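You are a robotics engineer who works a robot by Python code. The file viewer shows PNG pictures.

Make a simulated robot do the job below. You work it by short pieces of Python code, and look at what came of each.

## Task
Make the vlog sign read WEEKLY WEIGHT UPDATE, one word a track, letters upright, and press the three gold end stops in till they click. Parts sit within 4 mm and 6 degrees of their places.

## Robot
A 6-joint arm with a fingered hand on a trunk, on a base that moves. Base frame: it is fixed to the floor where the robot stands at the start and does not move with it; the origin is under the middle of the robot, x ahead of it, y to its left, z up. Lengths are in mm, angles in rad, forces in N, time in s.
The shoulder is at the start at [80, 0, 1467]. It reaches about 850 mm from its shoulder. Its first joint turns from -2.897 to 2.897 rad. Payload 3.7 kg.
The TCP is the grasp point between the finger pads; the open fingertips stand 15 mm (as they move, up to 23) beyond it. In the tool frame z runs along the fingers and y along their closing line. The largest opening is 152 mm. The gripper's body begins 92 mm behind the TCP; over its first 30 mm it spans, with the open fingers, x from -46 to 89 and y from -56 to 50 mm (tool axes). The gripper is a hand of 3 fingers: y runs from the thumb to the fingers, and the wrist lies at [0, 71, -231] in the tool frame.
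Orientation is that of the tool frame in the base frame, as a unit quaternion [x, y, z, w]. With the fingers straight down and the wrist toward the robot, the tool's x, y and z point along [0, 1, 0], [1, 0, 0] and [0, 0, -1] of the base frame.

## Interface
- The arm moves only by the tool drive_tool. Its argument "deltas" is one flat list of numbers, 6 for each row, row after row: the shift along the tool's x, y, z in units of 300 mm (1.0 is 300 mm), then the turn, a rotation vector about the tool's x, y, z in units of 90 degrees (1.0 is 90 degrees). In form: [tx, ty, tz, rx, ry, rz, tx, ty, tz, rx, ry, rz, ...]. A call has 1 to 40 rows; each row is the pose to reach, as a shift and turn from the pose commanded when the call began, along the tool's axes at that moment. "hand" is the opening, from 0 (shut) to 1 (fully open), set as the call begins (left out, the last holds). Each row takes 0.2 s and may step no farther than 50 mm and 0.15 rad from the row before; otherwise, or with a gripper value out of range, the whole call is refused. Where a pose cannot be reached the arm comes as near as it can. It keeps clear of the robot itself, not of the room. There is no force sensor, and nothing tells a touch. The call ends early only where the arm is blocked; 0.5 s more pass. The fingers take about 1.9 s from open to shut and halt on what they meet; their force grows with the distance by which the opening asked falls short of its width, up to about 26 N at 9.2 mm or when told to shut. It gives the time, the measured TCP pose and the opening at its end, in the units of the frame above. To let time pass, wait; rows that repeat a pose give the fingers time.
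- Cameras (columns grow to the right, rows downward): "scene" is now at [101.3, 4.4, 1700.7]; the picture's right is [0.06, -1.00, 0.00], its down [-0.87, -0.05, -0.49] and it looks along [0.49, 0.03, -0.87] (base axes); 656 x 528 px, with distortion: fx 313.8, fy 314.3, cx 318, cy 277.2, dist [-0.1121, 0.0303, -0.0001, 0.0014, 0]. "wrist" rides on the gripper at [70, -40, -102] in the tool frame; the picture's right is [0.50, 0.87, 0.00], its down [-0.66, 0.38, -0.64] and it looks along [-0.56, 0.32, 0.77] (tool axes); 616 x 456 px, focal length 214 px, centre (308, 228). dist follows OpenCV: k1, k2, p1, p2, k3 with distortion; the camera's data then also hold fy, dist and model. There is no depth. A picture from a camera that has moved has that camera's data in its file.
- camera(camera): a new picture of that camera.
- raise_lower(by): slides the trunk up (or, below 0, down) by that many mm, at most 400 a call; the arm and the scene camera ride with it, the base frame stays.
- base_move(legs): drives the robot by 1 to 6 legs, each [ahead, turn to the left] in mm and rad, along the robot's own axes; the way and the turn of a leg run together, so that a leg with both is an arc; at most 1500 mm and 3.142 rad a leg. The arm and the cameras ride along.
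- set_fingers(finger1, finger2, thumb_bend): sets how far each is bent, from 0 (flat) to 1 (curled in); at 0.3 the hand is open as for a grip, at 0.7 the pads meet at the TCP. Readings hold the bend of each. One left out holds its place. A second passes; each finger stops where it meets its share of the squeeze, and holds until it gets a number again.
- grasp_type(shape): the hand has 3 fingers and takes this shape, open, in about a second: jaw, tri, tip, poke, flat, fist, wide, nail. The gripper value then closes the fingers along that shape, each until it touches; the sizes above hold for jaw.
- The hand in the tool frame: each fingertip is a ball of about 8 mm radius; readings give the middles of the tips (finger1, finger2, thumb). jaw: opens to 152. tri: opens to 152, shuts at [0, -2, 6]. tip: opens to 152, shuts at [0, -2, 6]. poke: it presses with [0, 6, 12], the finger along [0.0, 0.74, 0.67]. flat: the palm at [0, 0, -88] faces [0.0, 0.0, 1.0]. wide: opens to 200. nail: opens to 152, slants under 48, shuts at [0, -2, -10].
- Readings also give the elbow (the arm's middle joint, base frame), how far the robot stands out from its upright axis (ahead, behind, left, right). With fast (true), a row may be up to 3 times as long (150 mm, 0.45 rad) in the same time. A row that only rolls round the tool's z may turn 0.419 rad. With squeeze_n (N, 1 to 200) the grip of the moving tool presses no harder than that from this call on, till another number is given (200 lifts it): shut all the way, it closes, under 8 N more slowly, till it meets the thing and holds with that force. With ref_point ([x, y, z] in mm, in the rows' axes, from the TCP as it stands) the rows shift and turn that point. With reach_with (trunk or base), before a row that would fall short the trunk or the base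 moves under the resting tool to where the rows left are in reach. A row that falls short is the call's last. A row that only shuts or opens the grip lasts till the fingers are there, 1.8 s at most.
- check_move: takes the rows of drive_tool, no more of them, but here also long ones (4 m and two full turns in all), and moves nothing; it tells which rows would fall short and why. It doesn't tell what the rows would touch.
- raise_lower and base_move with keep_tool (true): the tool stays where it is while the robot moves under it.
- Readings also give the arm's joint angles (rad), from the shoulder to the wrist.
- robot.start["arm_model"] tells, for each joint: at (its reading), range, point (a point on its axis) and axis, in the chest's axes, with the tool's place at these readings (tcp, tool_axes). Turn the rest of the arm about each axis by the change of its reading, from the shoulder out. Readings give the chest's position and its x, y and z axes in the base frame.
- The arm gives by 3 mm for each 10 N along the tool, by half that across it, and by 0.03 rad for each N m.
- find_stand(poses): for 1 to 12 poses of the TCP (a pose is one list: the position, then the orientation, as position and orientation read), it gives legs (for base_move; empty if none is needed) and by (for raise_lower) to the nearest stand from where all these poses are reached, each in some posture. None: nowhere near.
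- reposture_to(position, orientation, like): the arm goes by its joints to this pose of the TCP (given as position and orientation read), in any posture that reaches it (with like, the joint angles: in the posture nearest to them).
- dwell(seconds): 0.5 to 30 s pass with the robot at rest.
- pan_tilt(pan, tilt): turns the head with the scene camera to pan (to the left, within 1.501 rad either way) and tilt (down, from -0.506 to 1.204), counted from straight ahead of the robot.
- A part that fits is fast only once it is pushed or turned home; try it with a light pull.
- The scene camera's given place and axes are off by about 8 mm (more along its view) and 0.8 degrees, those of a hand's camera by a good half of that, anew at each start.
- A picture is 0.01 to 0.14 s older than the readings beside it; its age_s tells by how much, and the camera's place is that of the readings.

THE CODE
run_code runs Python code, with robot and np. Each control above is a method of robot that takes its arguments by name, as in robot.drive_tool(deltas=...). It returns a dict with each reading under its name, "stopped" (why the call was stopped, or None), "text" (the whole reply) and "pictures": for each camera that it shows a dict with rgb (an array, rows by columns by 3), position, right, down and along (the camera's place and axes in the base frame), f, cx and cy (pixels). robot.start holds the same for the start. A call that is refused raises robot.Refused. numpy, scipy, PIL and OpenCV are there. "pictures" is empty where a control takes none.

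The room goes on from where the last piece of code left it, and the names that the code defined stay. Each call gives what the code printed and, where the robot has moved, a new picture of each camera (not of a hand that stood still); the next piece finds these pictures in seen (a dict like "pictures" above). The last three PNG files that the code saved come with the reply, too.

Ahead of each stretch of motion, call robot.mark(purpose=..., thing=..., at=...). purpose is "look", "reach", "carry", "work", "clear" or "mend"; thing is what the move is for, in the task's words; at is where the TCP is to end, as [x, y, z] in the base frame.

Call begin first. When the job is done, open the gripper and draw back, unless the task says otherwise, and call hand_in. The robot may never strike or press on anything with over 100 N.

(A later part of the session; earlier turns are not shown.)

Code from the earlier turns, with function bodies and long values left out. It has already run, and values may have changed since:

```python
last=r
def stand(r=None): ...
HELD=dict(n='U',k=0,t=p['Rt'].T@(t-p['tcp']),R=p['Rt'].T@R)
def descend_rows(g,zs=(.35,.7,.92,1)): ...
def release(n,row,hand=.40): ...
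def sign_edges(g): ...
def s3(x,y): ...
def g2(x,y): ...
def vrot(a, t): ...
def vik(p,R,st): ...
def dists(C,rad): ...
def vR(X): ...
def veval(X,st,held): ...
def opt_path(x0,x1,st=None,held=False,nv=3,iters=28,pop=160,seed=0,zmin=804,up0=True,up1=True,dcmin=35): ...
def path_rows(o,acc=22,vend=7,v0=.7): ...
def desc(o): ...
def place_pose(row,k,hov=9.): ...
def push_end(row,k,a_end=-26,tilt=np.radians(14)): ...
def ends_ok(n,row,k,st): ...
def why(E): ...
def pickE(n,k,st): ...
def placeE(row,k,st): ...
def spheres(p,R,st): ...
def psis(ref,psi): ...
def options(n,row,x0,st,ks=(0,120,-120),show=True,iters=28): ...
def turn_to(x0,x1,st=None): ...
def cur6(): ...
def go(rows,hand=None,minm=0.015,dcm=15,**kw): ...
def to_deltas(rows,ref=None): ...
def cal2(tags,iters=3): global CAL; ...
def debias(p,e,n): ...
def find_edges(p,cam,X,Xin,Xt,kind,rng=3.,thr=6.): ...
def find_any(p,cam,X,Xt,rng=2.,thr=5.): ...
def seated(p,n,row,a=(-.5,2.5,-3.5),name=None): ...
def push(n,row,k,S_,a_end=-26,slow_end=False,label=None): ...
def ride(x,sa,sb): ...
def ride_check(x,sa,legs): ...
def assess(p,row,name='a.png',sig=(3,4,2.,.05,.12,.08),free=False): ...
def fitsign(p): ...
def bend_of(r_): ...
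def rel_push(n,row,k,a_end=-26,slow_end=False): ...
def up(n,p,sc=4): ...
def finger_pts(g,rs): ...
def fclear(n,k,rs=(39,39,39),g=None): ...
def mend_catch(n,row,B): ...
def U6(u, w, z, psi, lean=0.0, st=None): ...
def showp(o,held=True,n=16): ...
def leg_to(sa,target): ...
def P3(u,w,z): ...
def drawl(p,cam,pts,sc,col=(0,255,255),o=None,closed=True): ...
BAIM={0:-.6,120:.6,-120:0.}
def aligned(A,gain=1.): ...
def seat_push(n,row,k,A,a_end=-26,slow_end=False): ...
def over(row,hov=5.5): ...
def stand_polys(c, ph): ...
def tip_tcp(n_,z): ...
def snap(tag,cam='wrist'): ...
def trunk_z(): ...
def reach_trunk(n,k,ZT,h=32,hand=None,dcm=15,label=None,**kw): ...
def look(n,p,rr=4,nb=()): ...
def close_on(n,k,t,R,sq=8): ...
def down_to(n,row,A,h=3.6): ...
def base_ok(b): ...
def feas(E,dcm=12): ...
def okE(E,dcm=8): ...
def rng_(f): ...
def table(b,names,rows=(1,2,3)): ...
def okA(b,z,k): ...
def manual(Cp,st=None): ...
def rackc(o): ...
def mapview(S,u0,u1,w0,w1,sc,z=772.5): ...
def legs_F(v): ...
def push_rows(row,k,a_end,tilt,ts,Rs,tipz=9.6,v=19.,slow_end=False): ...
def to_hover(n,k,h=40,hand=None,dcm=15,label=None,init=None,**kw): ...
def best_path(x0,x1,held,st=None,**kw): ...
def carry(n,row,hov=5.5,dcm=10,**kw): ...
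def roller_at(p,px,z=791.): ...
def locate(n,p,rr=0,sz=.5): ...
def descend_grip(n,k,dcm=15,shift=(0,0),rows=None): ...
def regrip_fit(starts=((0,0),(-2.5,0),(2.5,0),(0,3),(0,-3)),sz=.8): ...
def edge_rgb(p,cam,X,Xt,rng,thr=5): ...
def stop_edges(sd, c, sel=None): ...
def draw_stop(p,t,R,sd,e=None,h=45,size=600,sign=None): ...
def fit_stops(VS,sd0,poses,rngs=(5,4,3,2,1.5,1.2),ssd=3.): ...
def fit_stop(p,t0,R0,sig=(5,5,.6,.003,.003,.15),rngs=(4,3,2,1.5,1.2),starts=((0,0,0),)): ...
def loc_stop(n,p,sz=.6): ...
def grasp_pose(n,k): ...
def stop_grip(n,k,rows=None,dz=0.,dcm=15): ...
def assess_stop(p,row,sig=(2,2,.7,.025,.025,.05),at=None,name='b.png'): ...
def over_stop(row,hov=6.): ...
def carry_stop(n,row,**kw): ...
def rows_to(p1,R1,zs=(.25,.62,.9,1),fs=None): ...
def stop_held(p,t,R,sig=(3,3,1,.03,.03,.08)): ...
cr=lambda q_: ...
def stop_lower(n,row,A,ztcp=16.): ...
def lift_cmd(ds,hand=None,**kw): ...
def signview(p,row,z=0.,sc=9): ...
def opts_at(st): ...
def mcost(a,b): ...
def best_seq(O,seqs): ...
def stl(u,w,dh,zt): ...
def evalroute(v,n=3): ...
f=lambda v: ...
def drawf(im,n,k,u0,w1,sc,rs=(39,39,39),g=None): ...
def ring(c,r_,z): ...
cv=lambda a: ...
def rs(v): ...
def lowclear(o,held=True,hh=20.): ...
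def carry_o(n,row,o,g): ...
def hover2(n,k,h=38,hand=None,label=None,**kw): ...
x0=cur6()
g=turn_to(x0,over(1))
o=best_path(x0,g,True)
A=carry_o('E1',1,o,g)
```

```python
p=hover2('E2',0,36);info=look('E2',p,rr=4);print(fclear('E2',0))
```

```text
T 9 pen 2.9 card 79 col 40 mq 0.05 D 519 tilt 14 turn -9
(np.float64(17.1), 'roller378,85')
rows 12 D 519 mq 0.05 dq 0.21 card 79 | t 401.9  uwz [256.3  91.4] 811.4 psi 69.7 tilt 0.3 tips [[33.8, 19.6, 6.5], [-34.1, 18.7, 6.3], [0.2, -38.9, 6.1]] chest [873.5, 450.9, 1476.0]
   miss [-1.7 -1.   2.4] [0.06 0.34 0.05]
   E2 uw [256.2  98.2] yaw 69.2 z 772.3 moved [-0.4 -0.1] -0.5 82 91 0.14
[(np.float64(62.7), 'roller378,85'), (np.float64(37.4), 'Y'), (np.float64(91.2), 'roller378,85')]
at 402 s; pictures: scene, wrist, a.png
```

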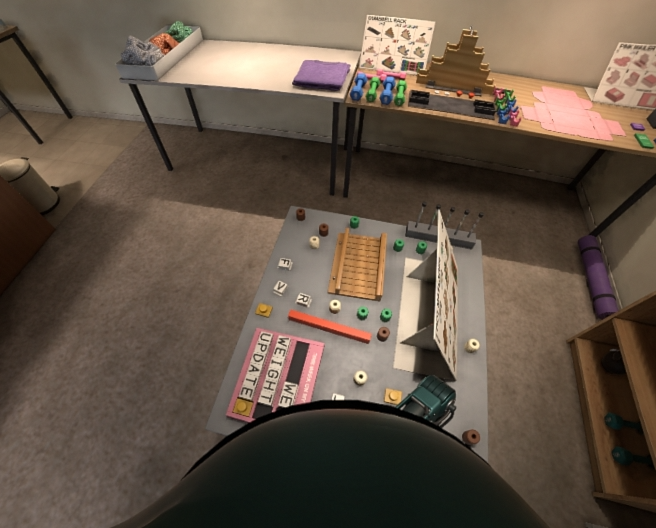

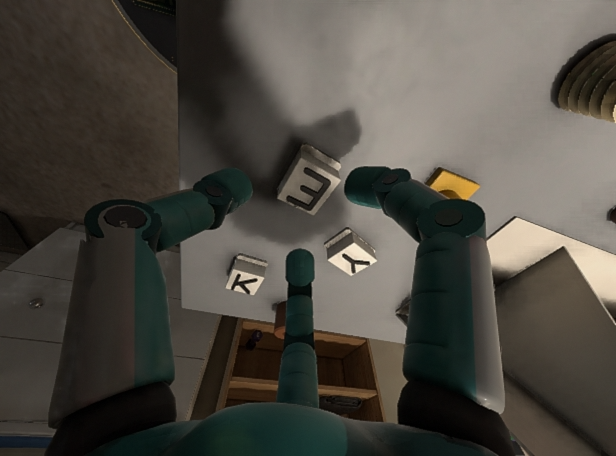

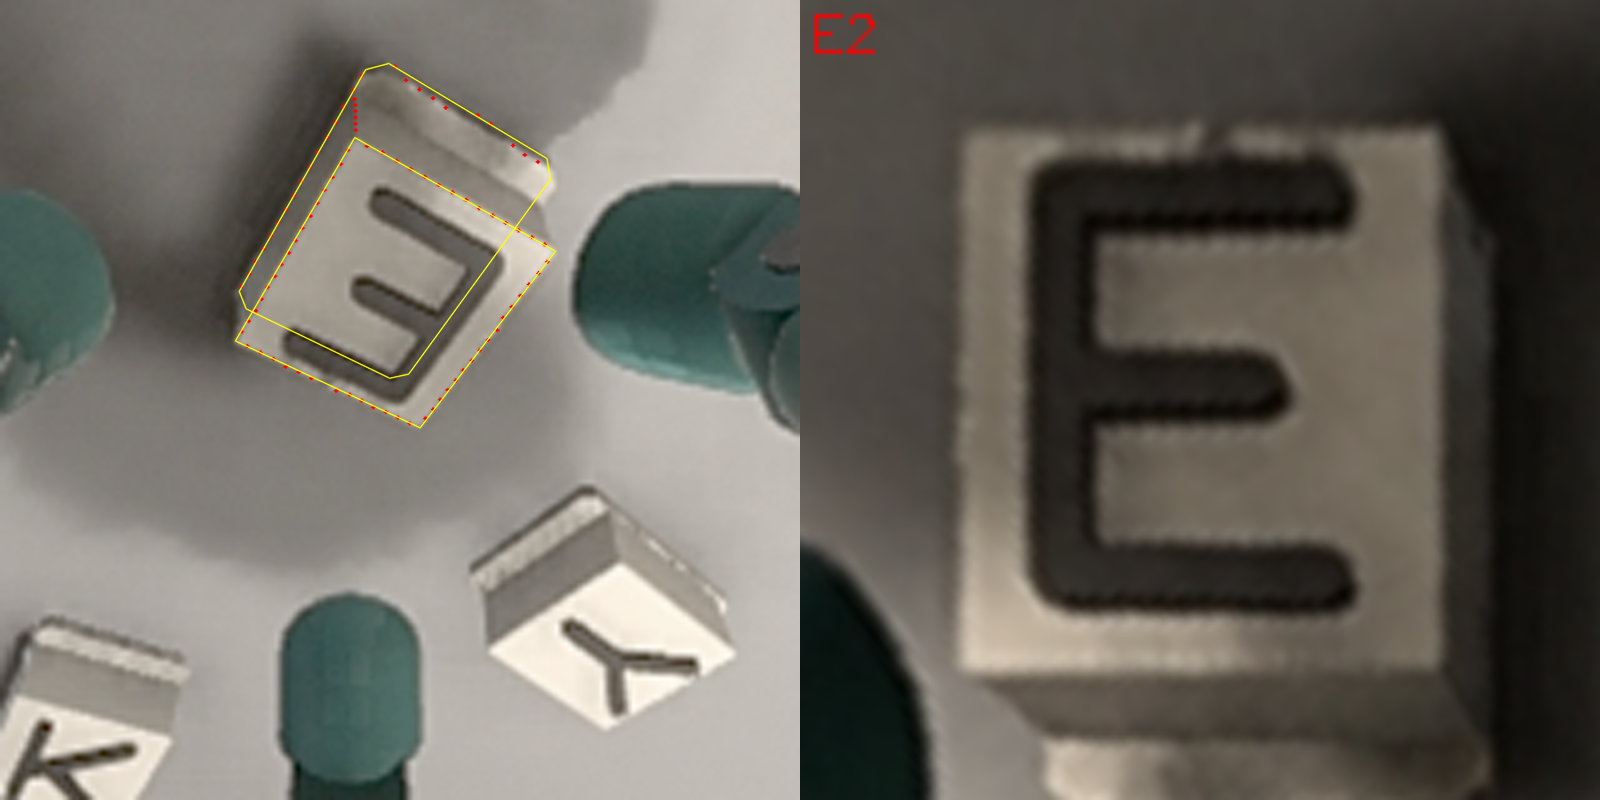

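```python
descend_grip('E2',0);print(HELD['ok'],last['fingertips']);assert HELD['ok']
x0=cur6();g=turn_to(x0,over(1));o=best_path(x0,g,True);print(lowclear(o));showp(o,True,14)
```

```text
rows 4 D 550 mq 0.10 dq 0.08 card 77 | t 402.9  uwz [256.3  91.7] 772.5 psi 69.5 tilt 0.3 tips [[33.8, 19.6, 6.5], [-34.1, 18.7, 6.3], [0.2, -38.9, 6.1]] chest [873.6, 450.5, 1476.0]
   miss [-1.5 -1.1 -0.5] [0.15 0.2  0.3 ]
   E2 uw [255.3  98.7] yaw 69.5 z 772.5 moved [-0.9 -0.3] 0.3 82 92 0.19
   in hand: ahead 7.0 side 0.2 z 0.0 letter 85
t 404.3  uwz [256.7  91.2] 772.4 psi 69.5 tilt 0.2 tips [[24.3, 13.7, 6.0], [-25.6, 15.2, 5.9], [-0.3, -19.0, 3.1]] chest [873.6, 450.5, 1476.0]
t 405.3  uwz [258.2  90.5] 772.7 psi 69.5 tilt 0.2 tips [[25.3, 13.9, 6.6], [-26.4, 15.6, 6.1], [-0.3, -17.7, 7.9]] chest [873.6, 450.5, 1476.0]
held [-0.93  6.37 -0.04] ahead 6.4 moved [ 2.1 -0.5  0.3] [ 0.1  0.6 -0. ] {'n': 144, 'inl': 136, 'of': 179, 'med': 0.1} r [28.9 30.7 17.7] rc 16.0
True [[25.3, 13.9, 6.6], [-26.4, 15.6, 6.1], [-0.3, -17.7, 7.9]]
T 11 pen 0.0 card 77 col 39 mq 0.06 D 550 tilt 17 turn 10
(np.float64(37.2), 'roller378,85')
[258.  91.] 773 psi 69 tilt 0 [ 0.84  0.05  1.12 -0.34 -1.79 -0.49] D 550 dc 77 col 101 elz 1137 r 281
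[258.  92.] 810 psi 70 tilt 1 [ 0.84 -0.02  1.37 -0.36 -1.93 -0.57] D 514 dc 82 col 95 elz 1134 r 277
[256.  98.] 831 psi 73 tilt 5 [ 0.84 -0.08  1.52 -0.37 -1.94 -0.63] D 488 dc 98 col 88 elz 1133 r 265
[255. 107.] 835 psi 77 tilt 12 [ 0.84 -0.14  1.62 -0.36 -1.84 -0.67] D 470 dc 116 col 73 elz 1133 r 245
[274. 120.] 836 psi 80 tilt 16 [ 0.75 -0.2   1.68 -0.33 -1.78 -0.61] D 459 dc 125 col 58 elz 1135 r 224
[319. 137.] 837 psi 80 tilt 17 [ 0.53 -0.23  1.71 -0.26 -1.82 -0.4 ] D 452 dc 133 col 43 elz 1136 r 212
[379. 151.] 838 psi 80 tilt 16 [ 0.25 -0.23  1.71 -0.14 -1.91 -0.1 ] D 453 dc 155 col 41 elz 1136 r 216
[437. 149.] 837 psi 78 tilt 15 [ 0.02 -0.22  1.7   0.   -1.94  0.16] D 454 dc 193 col 42 elz 1135 r 218
[491. 132.] 835 psi 77 tilt 13 [-0.19 -0.23  1.7   0.15 -1.92  0.39] D 454 dc 235 col 40 elz 1136 r 214
[532. 112.] 833 psi 77 tilt 12 [-0.35 -0.22  1.69  0.27 -1.89  0.56] D 457 dc 269 col 44 elz 1135 r 216
[556.  96.] 832 psi 77 tilt 8 [-0.44 -0.19  1.65  0.34 -1.9   0.65] D 464 dc 288 col 54 elz 1134 r 225
[565.  83.] 829 psi 78 tilt 4 [-0.47 -0.16  1.59  0.39 -1.94  0.67] D 476 dc 295 col 66 elz 1133 r 236
[569.  75.] 818 psi 79 tilt 1 [-0.48 -0.12  1.51  0.41 -1.94  0.66] D 491 dc 297 col 75 elz 1133 r 243
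[571.  73.] 799 psi 79 tilt 0 [-0.49 -0.1   1.4   0.41 -1.88  0.63] D 509 dc 298 col 84 elz 1133 r 245
at 405 s; pictures: scene, wrist, a.png
```

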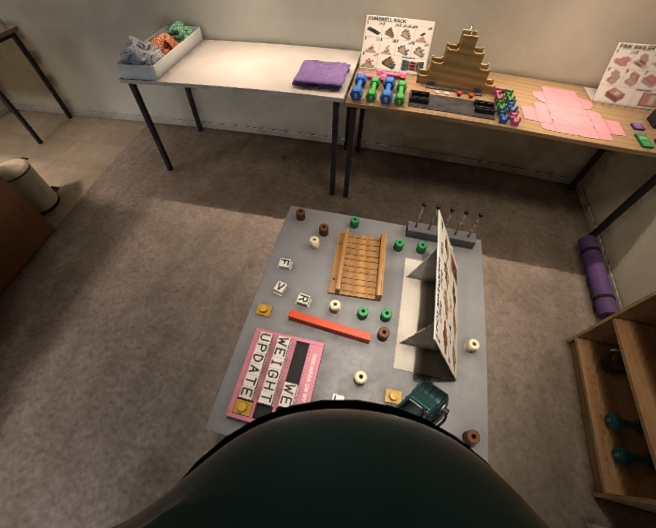

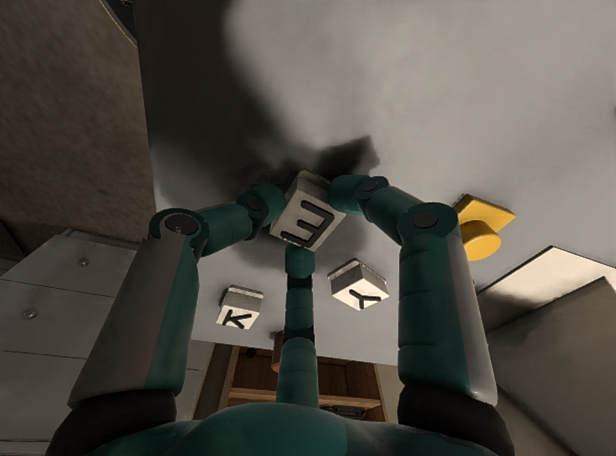

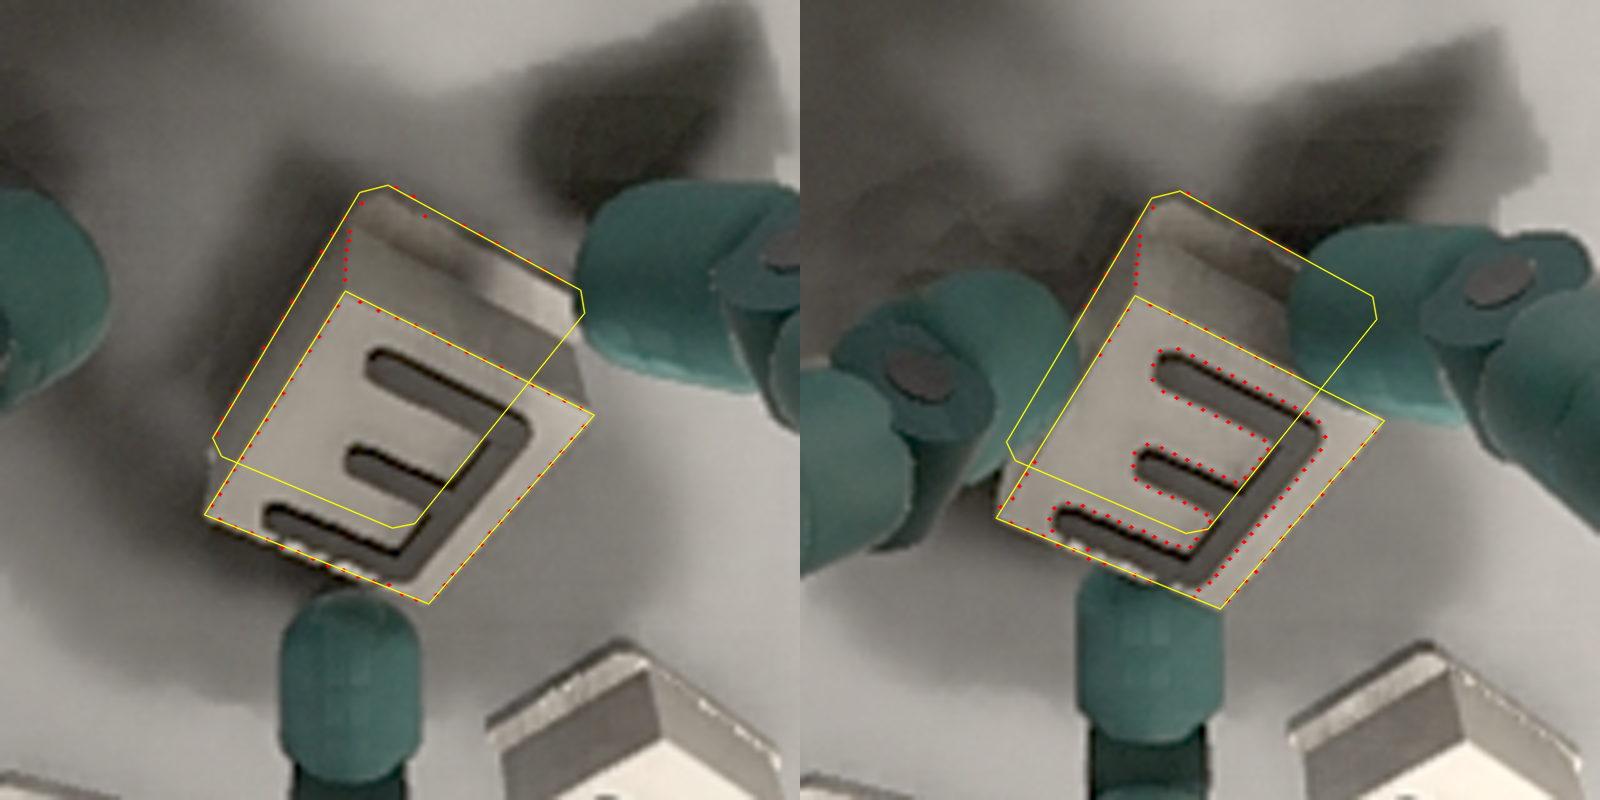

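```python
A=carry_o('E2',1,o,g)
```

```text
rows 14 D 538 mq 0.06 dq 0.21 card 77 | t 408.4  uwz [571.3  73.8] 800.3 psi 79.7 tilt 0.3 tips [[25.3, 13.9, 6.6], [-26.4, 15.6, 6.1], [0.0, -16.5, 7.2]] chest [873.4, 450.9, 1476.0]
   miss [ 0.4 -1.   0.9] [-0.34  0.03  0.19]
  sign shift [-0.33 -0.18  0.41] [0.21 0.17 0.18] 122 0.13 | in tool [-1.04  6.85  0.5 ] {'n': 132, 'inl': 113, 'of': 179, 'med': 0.1}
  tile bottom rel window (a,b,z) [ 0.6  -0.35  5.31] rot [ 0.2  1.4 -0.2]
at 408 s; pictures: scene, wrist, b.png
```

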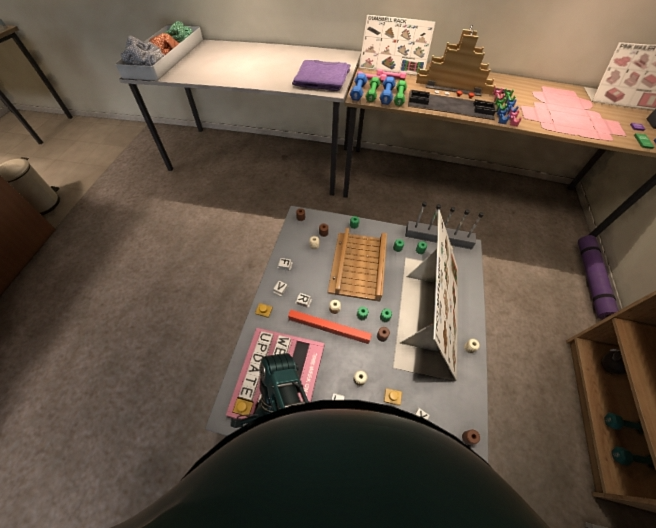

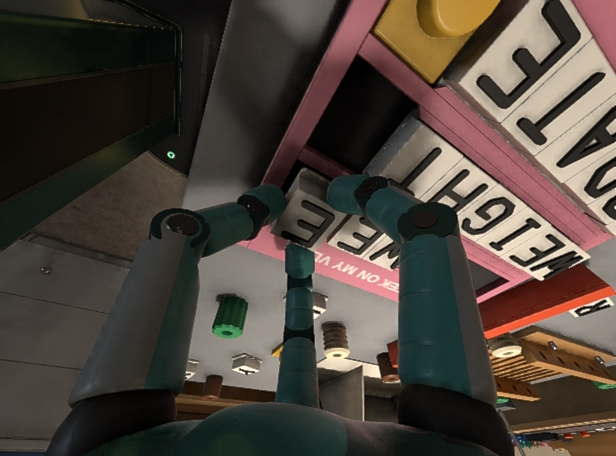

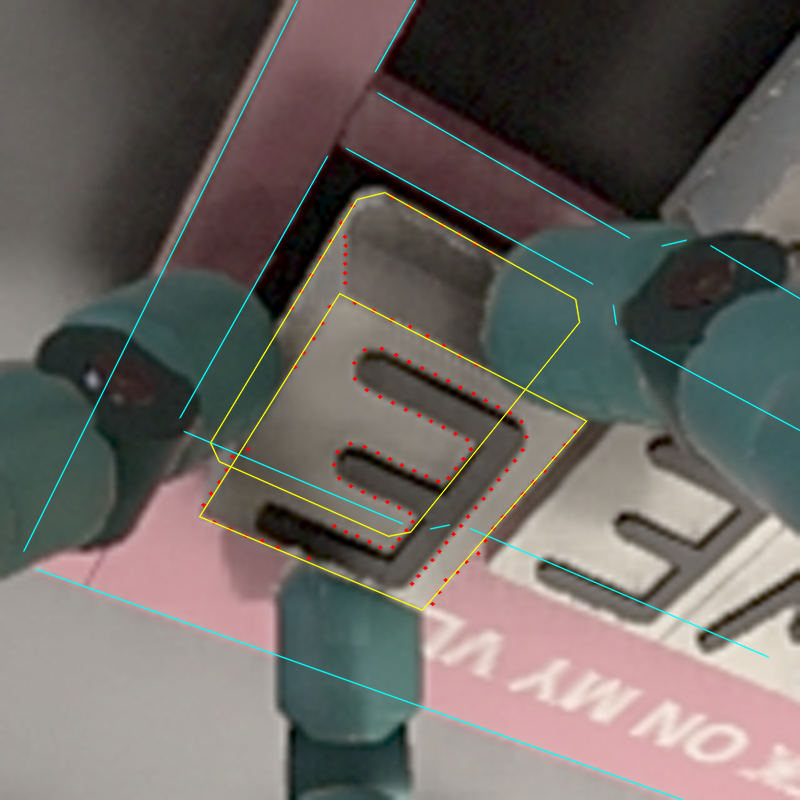

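```python
Pp=seat_push('E2',1,0,A)
for k in (0,120,-120): 
    E=pickE('K',k,stand());print(k,why(E),E['D'].round(),E['mq'].round(2),E['dc'].round(),E['q'][0].round(2),why(placeE(1,k,stand())))
```

```text
rows 3 D 517 mq 0.15 dq 0.03 card 299 | t 409.3  uwz [571.3  71.9] 789.6 psi 79.7 tilt 0.2 tips [[25.3, 13.9, 6.6], [-26.4, 15.6, 6.1], [0.0, -16.5, 7.2]] chest [873.7, 450.3, 1476.0]
   miss [ 0.2  0.9 -0.2] [ 0.11 -0.01 -0.  ]
  sign shift [ 0.33 -0.15  0.51] [0.13 0.13 0.17] 132 0.13 | in tool [-0.85  6.68  0.26] {'n': 130, 'inl': 116, 'of': 179, 'med': 0.11}
  tile bottom rel window (a,b,z) [ 1.93 -0.72 -5.17] rot [-0.1  1.8  0.2]
  expected depth -5.2
t 411.0  uwz [571.2  71.8] 789.8 psi 79.7 tilt 0.2 tips [[34.2, 20.3, 5.7], [-35.5, 19.5, 5.5], [0.3, -38.6, 6.0]] chest [873.6, 450.5, 1476.0]
  seat E2 top [-0.18 -0.38 10.99] rot [ 0.2 -0.3  0.3] {'n': 160, 'inl': 155, 'of': 179, 'med': 0.11}
push [  0.     1.   501.     0.21] rows 7 D 501 mq 0.21 dq 0.10 card 296 | t 412.8  uwz [569.  136.6] 799.4 psi 79.6 tilt 13.7 tips [[34.2, 20.3, 5.7], [-34.5, 20.0, 5.8], [0.3, -38.6, 6.0]] chest [873.7, 450.5, 1476.0]
   miss [-1.4 -1.3 -0.7] [ 0.27 -0.05 -0.07]
  pushed E2 [-43.77  -0.37  10.99] [ 0.3 -0.8  0.7] {'n': 146, 'inl': 126, 'of': 179, 'med': 0.15}
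0 # [563. 531.] [0.97 0.84] [141. 144.] [ 1.49  0.14  1.01  0.78 -1.04  1.53] #
120 R [623. 595.] [0.46 0.19] [141. 140.] [ 1.29  0.6   0.25  0.01 -1.55  0.01] #
-120 # [564. 532.] [0.95 0.82] [121. 127.] [ 1.09  0.14  1.   -0.78 -1.05 -1.51] l
at 413 s; pictures: scene, wrist, b.png, c.png
```

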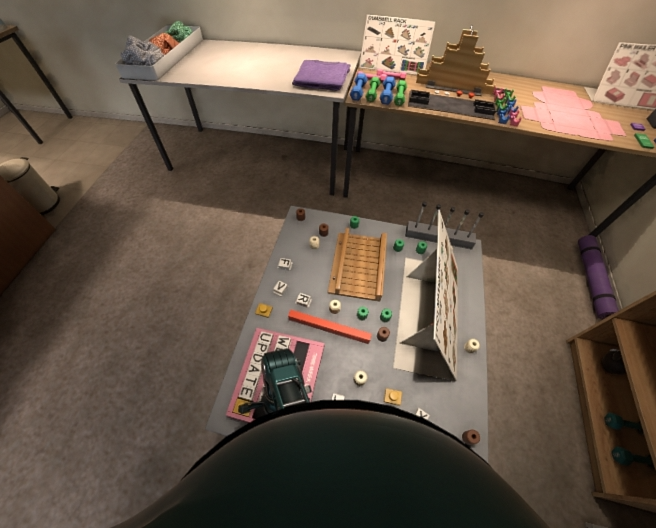

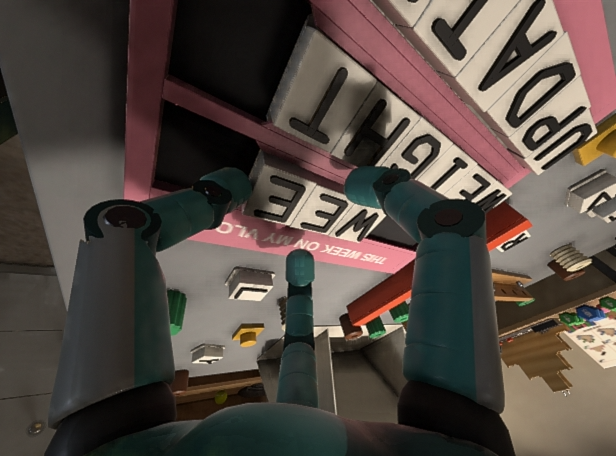

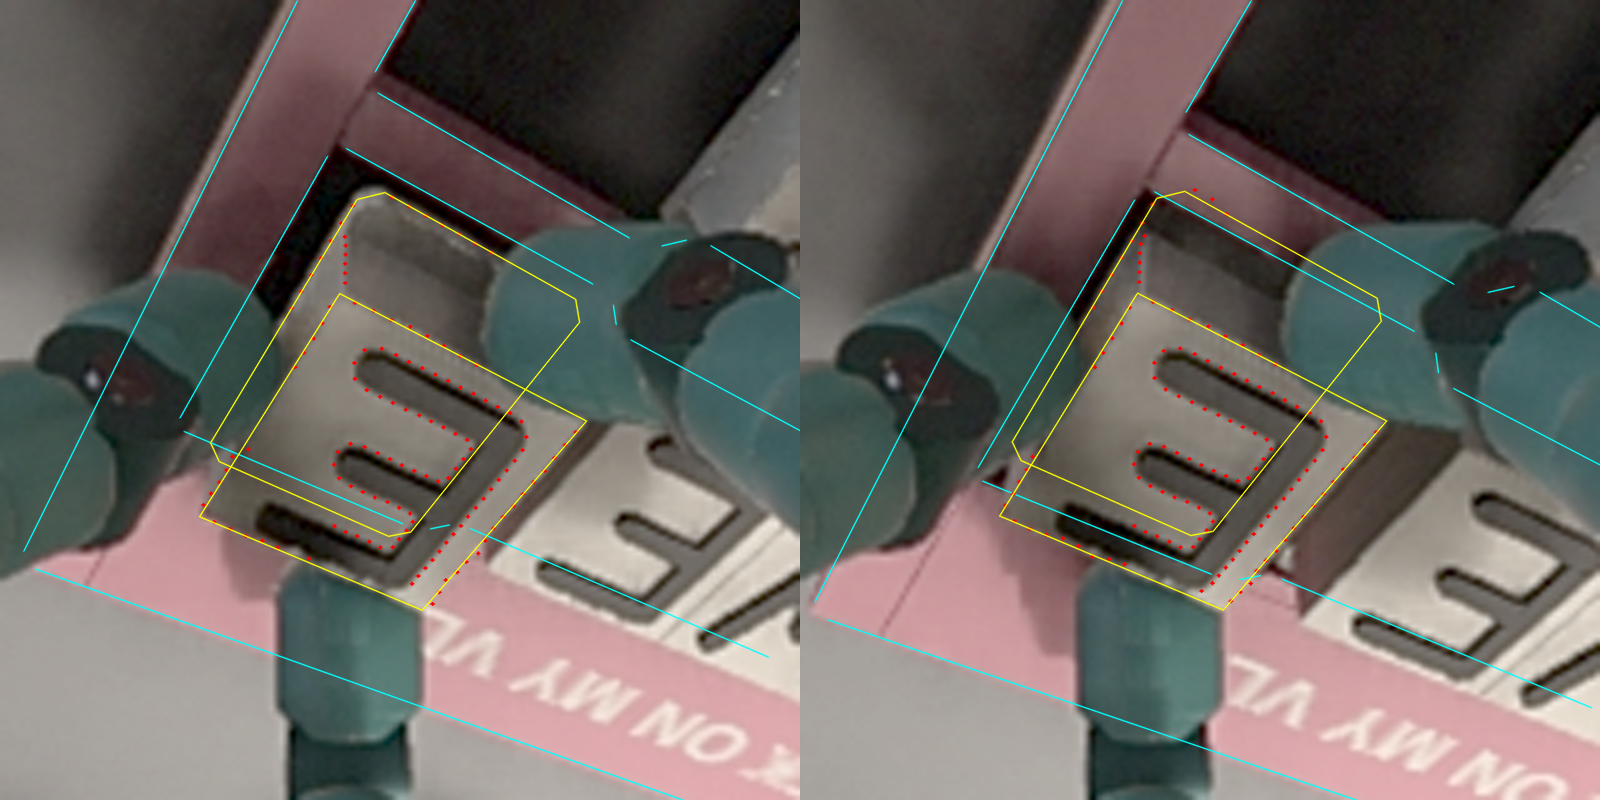

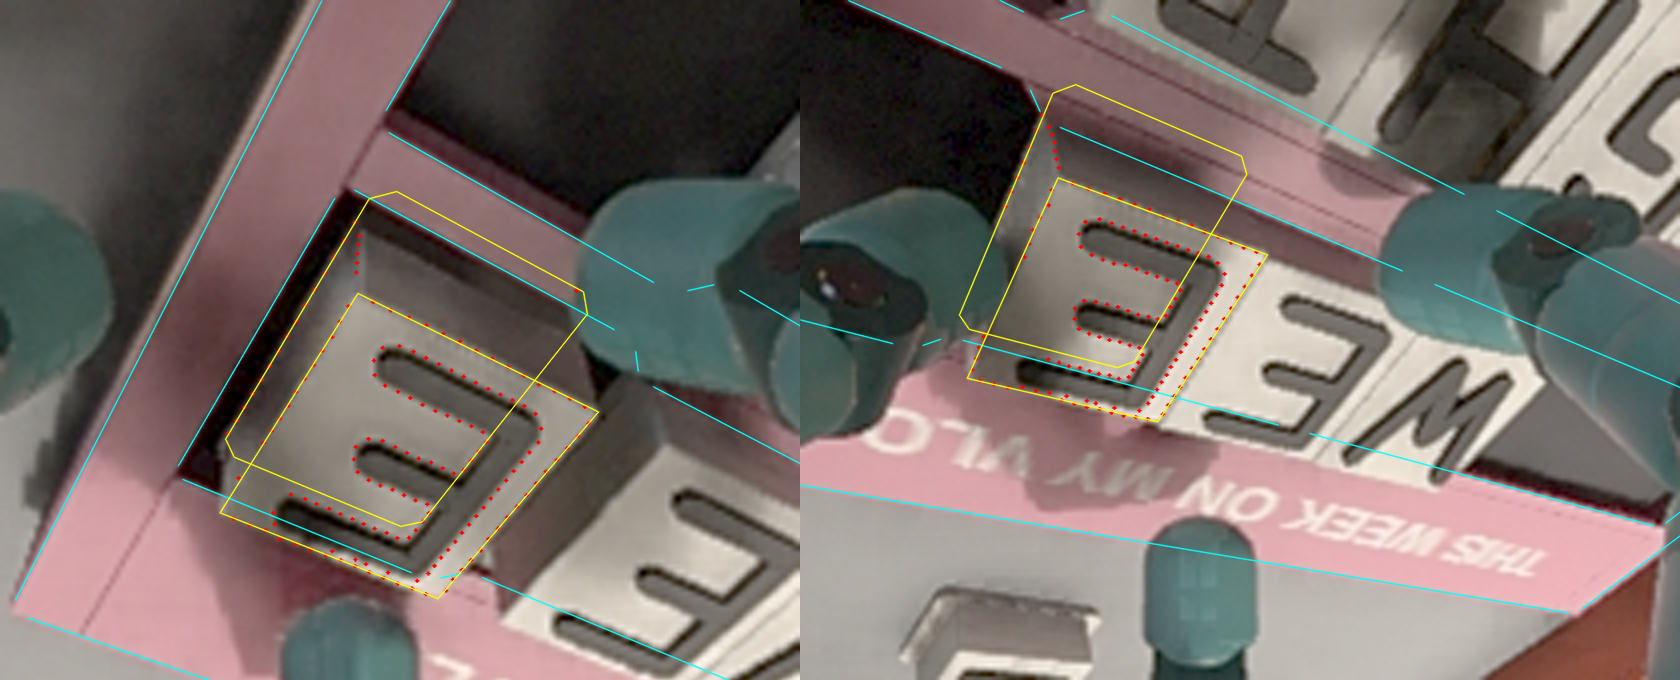

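```python
p=hover2('K',0,36);info=look('K',p,rr=4);print(fclear('K',0))
```

```text
T 25 pen 0.0 card 97 col 40 mq 0.09 D 533 tilt 14 turn -187
(np.float64(23.3), 'K')
rows 27 D 533 mq 0.09 dq 0.12 card 97 | t 418.7  uwz [120.7  77.3] 807.4 psi -107.5 tilt 0.3 tips [[34.2, 20.3, 5.7], [-34.5, 20.0, 5.8], [0.3, -38.6, 6.0]] chest [874.0, 450.4, 1476.0]
   miss [ 0.9  4.5 -1.6] [-0.15 -0.21 -0.15]
   K uw [120.8  72.6] yaw -106.8 z 772.2 moved [-0.4  1.5] 0.5 64 75 0.16
[(np.float64(68.8), 'roller53,147'), (np.float64(76.6), 'Y'), (np.float64(36.7), 'roller53,147')]
at 419 s; pictures: scene, wrist, a.png
```

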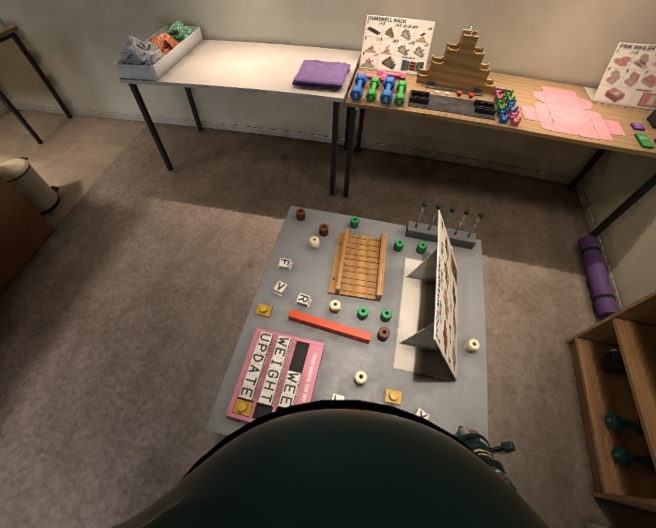

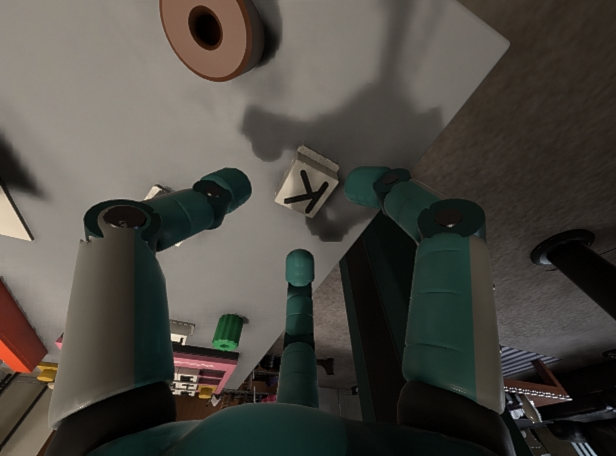

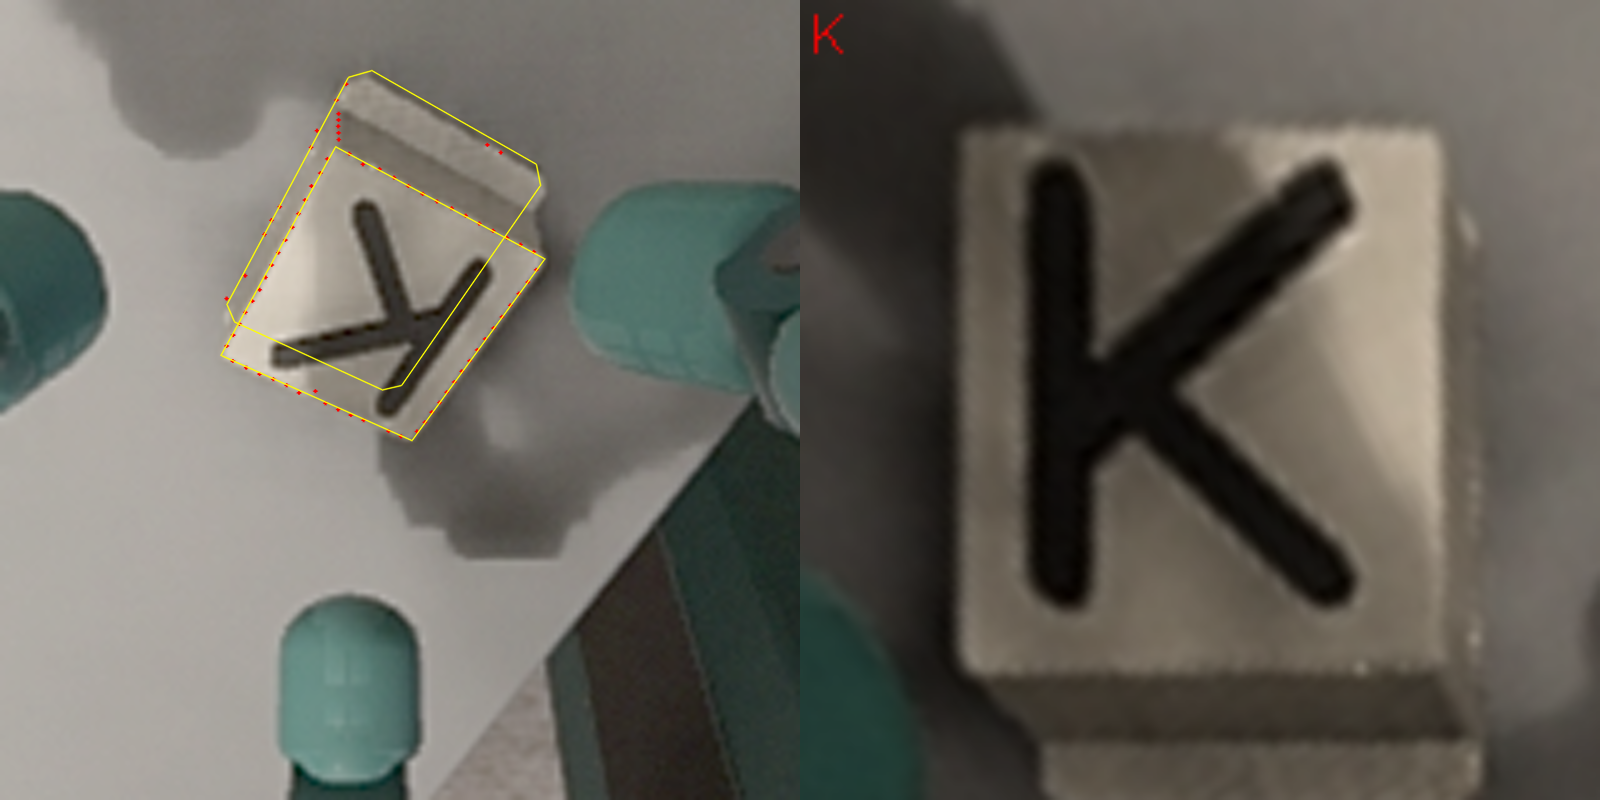

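```python
descend_grip('K',0);print(HELD['ok'],last['fingertips']);assert HELD['ok']
x0=cur6();g=turn_to(x0,over(1));o=best_path(x0,g,True);print(lowclear(o));showp(o,True,14)
```

```text
rows 4 D 563 mq 0.87 dq 0.08 card 142 | t 419.9  uwz [119.8  82.4] 773.1 psi -107.0 tilt 0.3 tips [[34.2, 20.3, 5.7], [-34.5, 20.0, 5.8], [0.3, -38.6, 6.0]] chest [873.5, 450.5, 1476.0]
   miss [-0.5 -1.8  0.1] [-0.19  0.26 -0.17]
   K uw [120.9  73.6] yaw -107.1 z 772.7 moved [-0.1 -1. ] -0.3 69 88 0.16
   in hand: ahead 8.9 side -0.1 z 0.4 letter 68
t 421.4  uwz [119.9  82.3] 772.9 psi -107.0 tilt 0.3 tips [[25.2, 13.4, 5.9], [-26.0, 13.8, 5.5], [0.2, -16.7, 2.6]] chest [873.5, 450.5, 1476.0]
t 422.4  uwz [119.7  82.4] 773.1 psi -107.0 tilt 0.3 tips [[25.0, 14.9, 6.6], [-25.1, 14.8, 6.3], [-0.1, -15.6, 6.3]] chest [873.5, 450.5, 1476.0]
held [-0.36  8.36  0.58] ahead 8.4 moved [ 0.6  0.1 -0.2] [ 0.8  1.6 -0.2] {'n': 116, 'inl': 103, 'of': 162, 'med': 0.1} r [29.1 29.1 15.6] rc 14.2
True [[25.0, 14.9, 6.6], [-25.1, 14.8, 6.3], [-0.1, -15.6, 6.3]]
T 25 pen 0.0 card 89 col 39 mq 0.06 D 563 tilt 0 turn 187
(np.float64(19.8), 'roller378,85')
[120.  82.] 773 psi -107 tilt 0 [ 1.49  0.14  1.01  0.79 -1.04  1.52] D 563 dc 140 col 88 elz 1143 r 306
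[127.  84.] 815 psi -104 tilt 0 [ 1.49  0.06  1.29  0.72 -1.22  1.63] D 527 dc 141 col 87 elz 1137 r 303
[150.  88.] 830 psi -94 tilt 0 [ 1.46  0.02  1.4   0.71 -1.37  1.57] D 509 dc 134 col 87 elz 1135 r 295
[186.  95.] 829 psi -78 tilt 0 [ 1.41 -0.02  1.44  0.7  -1.51  1.41] D 503 dc 122 col 87 elz 1134 r 281
[230. 102.] 829 psi -61 tilt 0 [ 1.31 -0.08  1.5   0.66 -1.64  1.25] D 493 dc 92 col 84 elz 1133 r 262
[282. 110.] 830 psi -42 tilt 0 [ 1.15 -0.14  1.56  0.62 -1.74  1.12] D 481 dc 100 col 77 elz 1133 r 241
[337. 117.] 830 psi -23 tilt 0 [ 0.93 -0.19  1.61  0.58 -1.81  1.02] D 471 dc 140 col 64 elz 1134 r 224
[393. 121.] 830 psi -2 tilt 0 [ 0.64 -0.22  1.64  0.56 -1.84  0.96] D 467 dc 127 col 50 elz 1135 r 213
[446. 117.] 829 psi 17 tilt 0 [ 0.35 -0.23  1.64  0.54 -1.86  0.92] D 466 dc 144 col 41 elz 1136 r 209
[493. 104.] 827 psi 35 tilt 0 [ 0.06 -0.23  1.63  0.53 -1.86  0.88] D 468 dc 185 col 39 elz 1136 r 210
[529.  92.] 826 psi 52 tilt 0 [-0.18 -0.2   1.61  0.51 -1.88  0.84] D 473 dc 230 col 49 elz 1135 r 219
[552.  81.] 827 psi 67 tilt 0 [-0.36 -0.17  1.58  0.47 -1.93  0.77] D 478 dc 267 col 62 elz 1134 r 231
[566.  73.] 820 psi 76 tilt 0 [-0.46 -0.13  1.52  0.43 -1.94  0.69] D 488 dc 291 col 72 elz 1133 r 240
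[570.  71.] 800 psi 80 tilt 0 [-0.49 -0.1   1.41  0.41 -1.88  0.63] D 508 dc 298 col 82 elz 1133 r 244
at 422 s; pictures: scene, wrist, a.png
```

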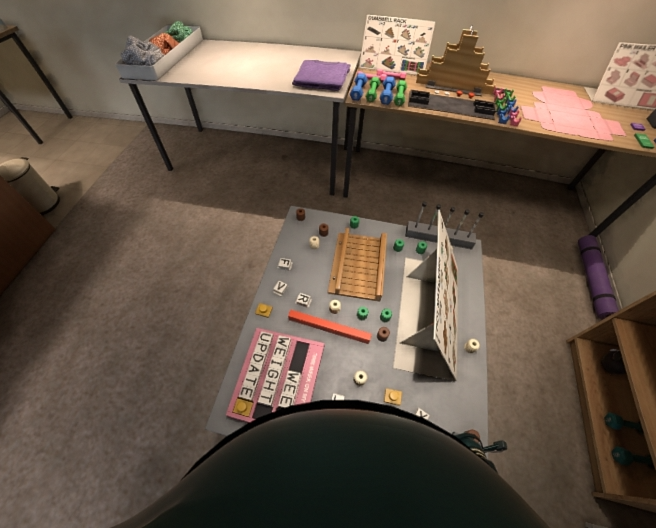

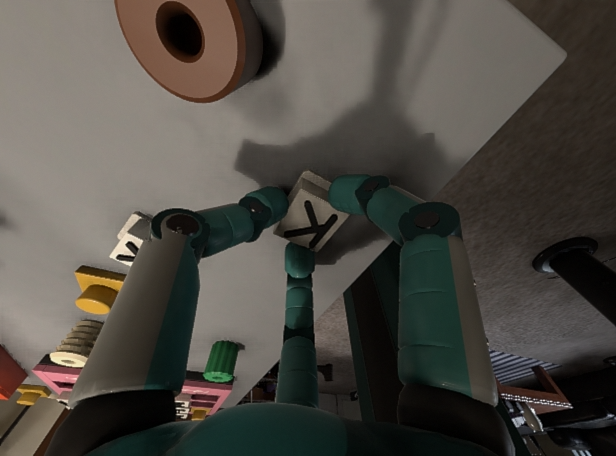

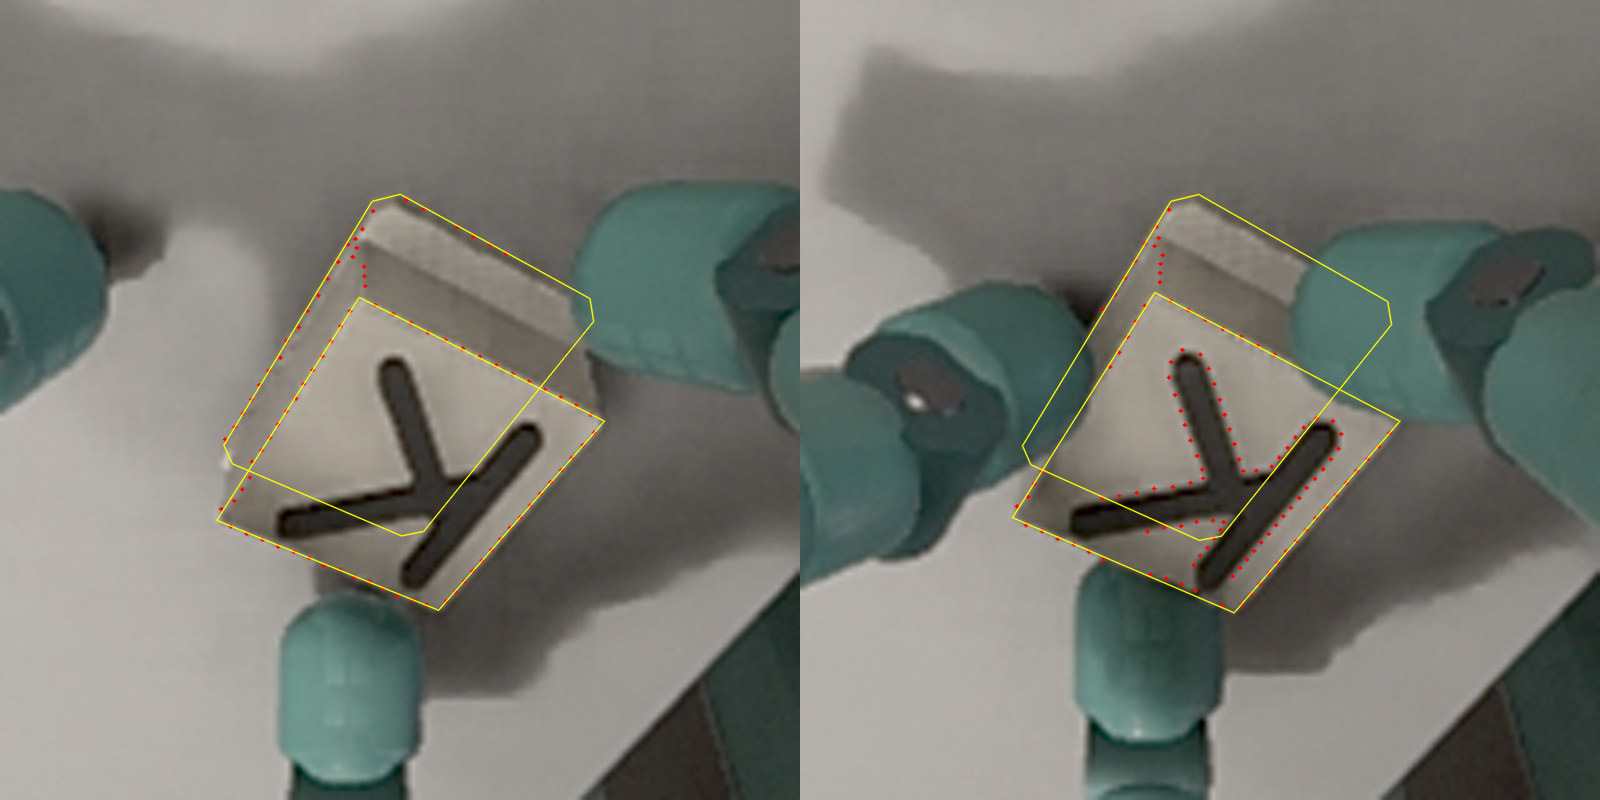

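```python
A=carry_o('K',1,o,g)
```

```text
rows 27 D 552 mq 0.06 dq 0.21 card 90 | t 428.1  uwz [570.2  69.3] 800.1 psi 79.9 tilt 0.2 tips [[25.0, 14.9, 6.6], [-25.1, 14.8, 6.3], [0.6, -14.7, 6.1]] chest [873.4, 450.7, 1476.0]
   miss [0.3 1.6 0.1] [ 0.1  -0.12  0.22]
  sign shift [ 0.41  0.3  -0.21] [0.08 0.12 0.  ] 124 0.12 | in tool [-0.39 10.32  0.99] {'n': 125, 'inl': 100, 'of': 162, 'med': 0.14}
  tile bottom rel window (a,b,z) [ 0.7  -0.4   5.31] rot [0.4 1.4 0.2]
at 428 s; pictures: scene, wrist, b.png
```

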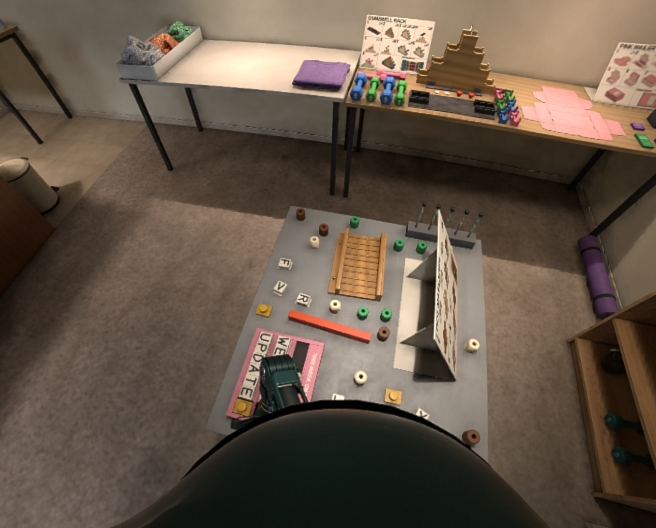

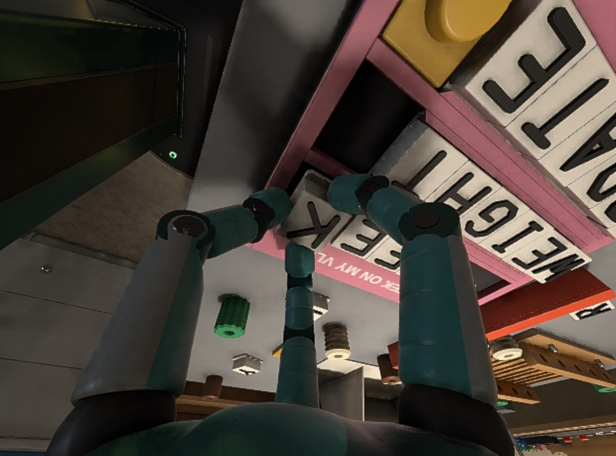

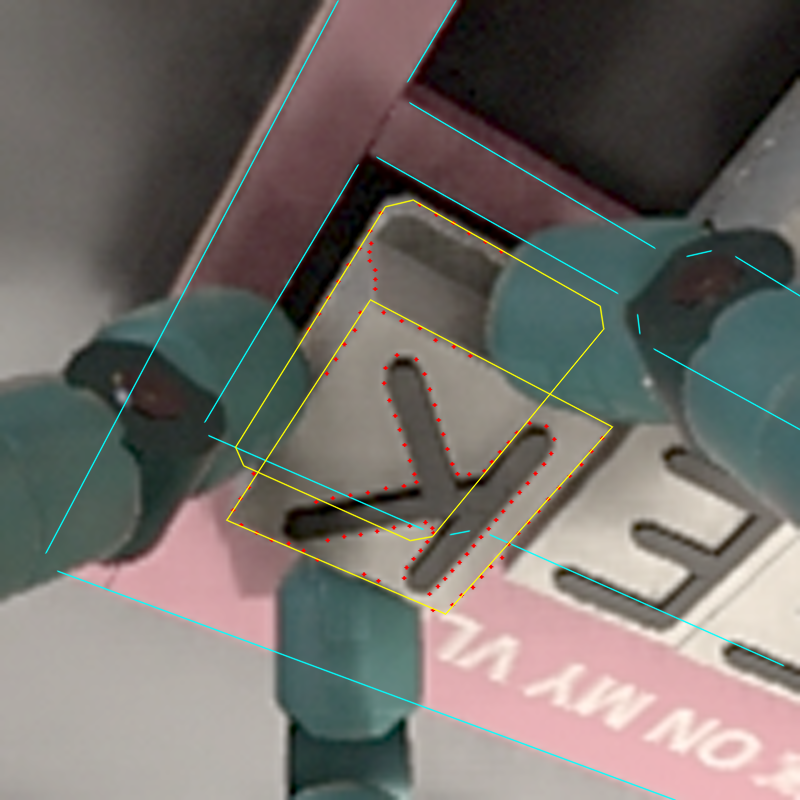

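```python
Pp=seat_push('K',1,0,A)
print(fclear('L',0));E=pickE('L',0,stand());print(why(E),E['D'].round(),E['mq'].round(2),E['col'].round())
```

```text
rows 3 D 517 mq 0.14 dq 0.03 card 299 | t 429.1  uwz [569.8  70.1] 789.9 psi 79.9 tilt 0.2 tips [[25.0, 14.9, 6.6], [-25.1, 14.8, 6.3], [0.6, -14.7, 6.1]] chest [873.7, 450.4, 1476.0]
   miss [-0.6 -1.6  0.7] [ 0. -0.  0.]
  sign shift [-1.16  0.85  0.06] [0.14 0.06 0.04] 127 0.13 | in tool [-0.33 10.46  1.23] {'n': 114, 'inl': 94, 'of': 162, 'med': 0.1}
  tile bottom rel window (a,b,z) [ 1.29 -1.1  -5.46] rot [-0.9  1.9  0.8]
  expected depth -5.6
t 430.8  uwz [569.7  70. ] 790.0 psi 79.9 tilt 0.2 tips [[34.6, 20.7, 7.3], [-34.6, 20.2, 7.1], [-0.6, -38.3, 7.1]] chest [873.6, 450.5, 1476.0]
  seat K top [-1.75 -0.35 11.01] rot [ 0.1 -0.1  0.3] {'n': 146, 'inl': 136, 'of': 162, 'med': 0.11}
push [  0.     1.   501.54   0.21] rows 7 D 502 mq 0.21 dq 0.09 card 295 | t 432.5  uwz [570.  134.8] 800.5 psi 79.8 tilt 13.7 tips [[34.6, 19.3, 7.0], [-34.2, 19.9, 6.3], [0.6, -38.9, 7.0]] chest [873.7, 450.2, 1476.0]
   miss [0.8 0.2 1.1] [ 0.25 -0.22 -0.05]
  pushed K [-43.14  -0.72  10.81] [ 0.4 -0.4 -0.3] {'n': 131, 'inl': 116, 'of': 162, 'med': 0.11}
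[(np.float64(45.0), 'sign'), (np.float64(46.2), 'roller380,231'), (np.float64(43.8), 'roller378,85')]
# [525. 491.] [0.51 0.39] [80. 62.]
at 433 s; pictures: scene, wrist, b.png, c.png
```

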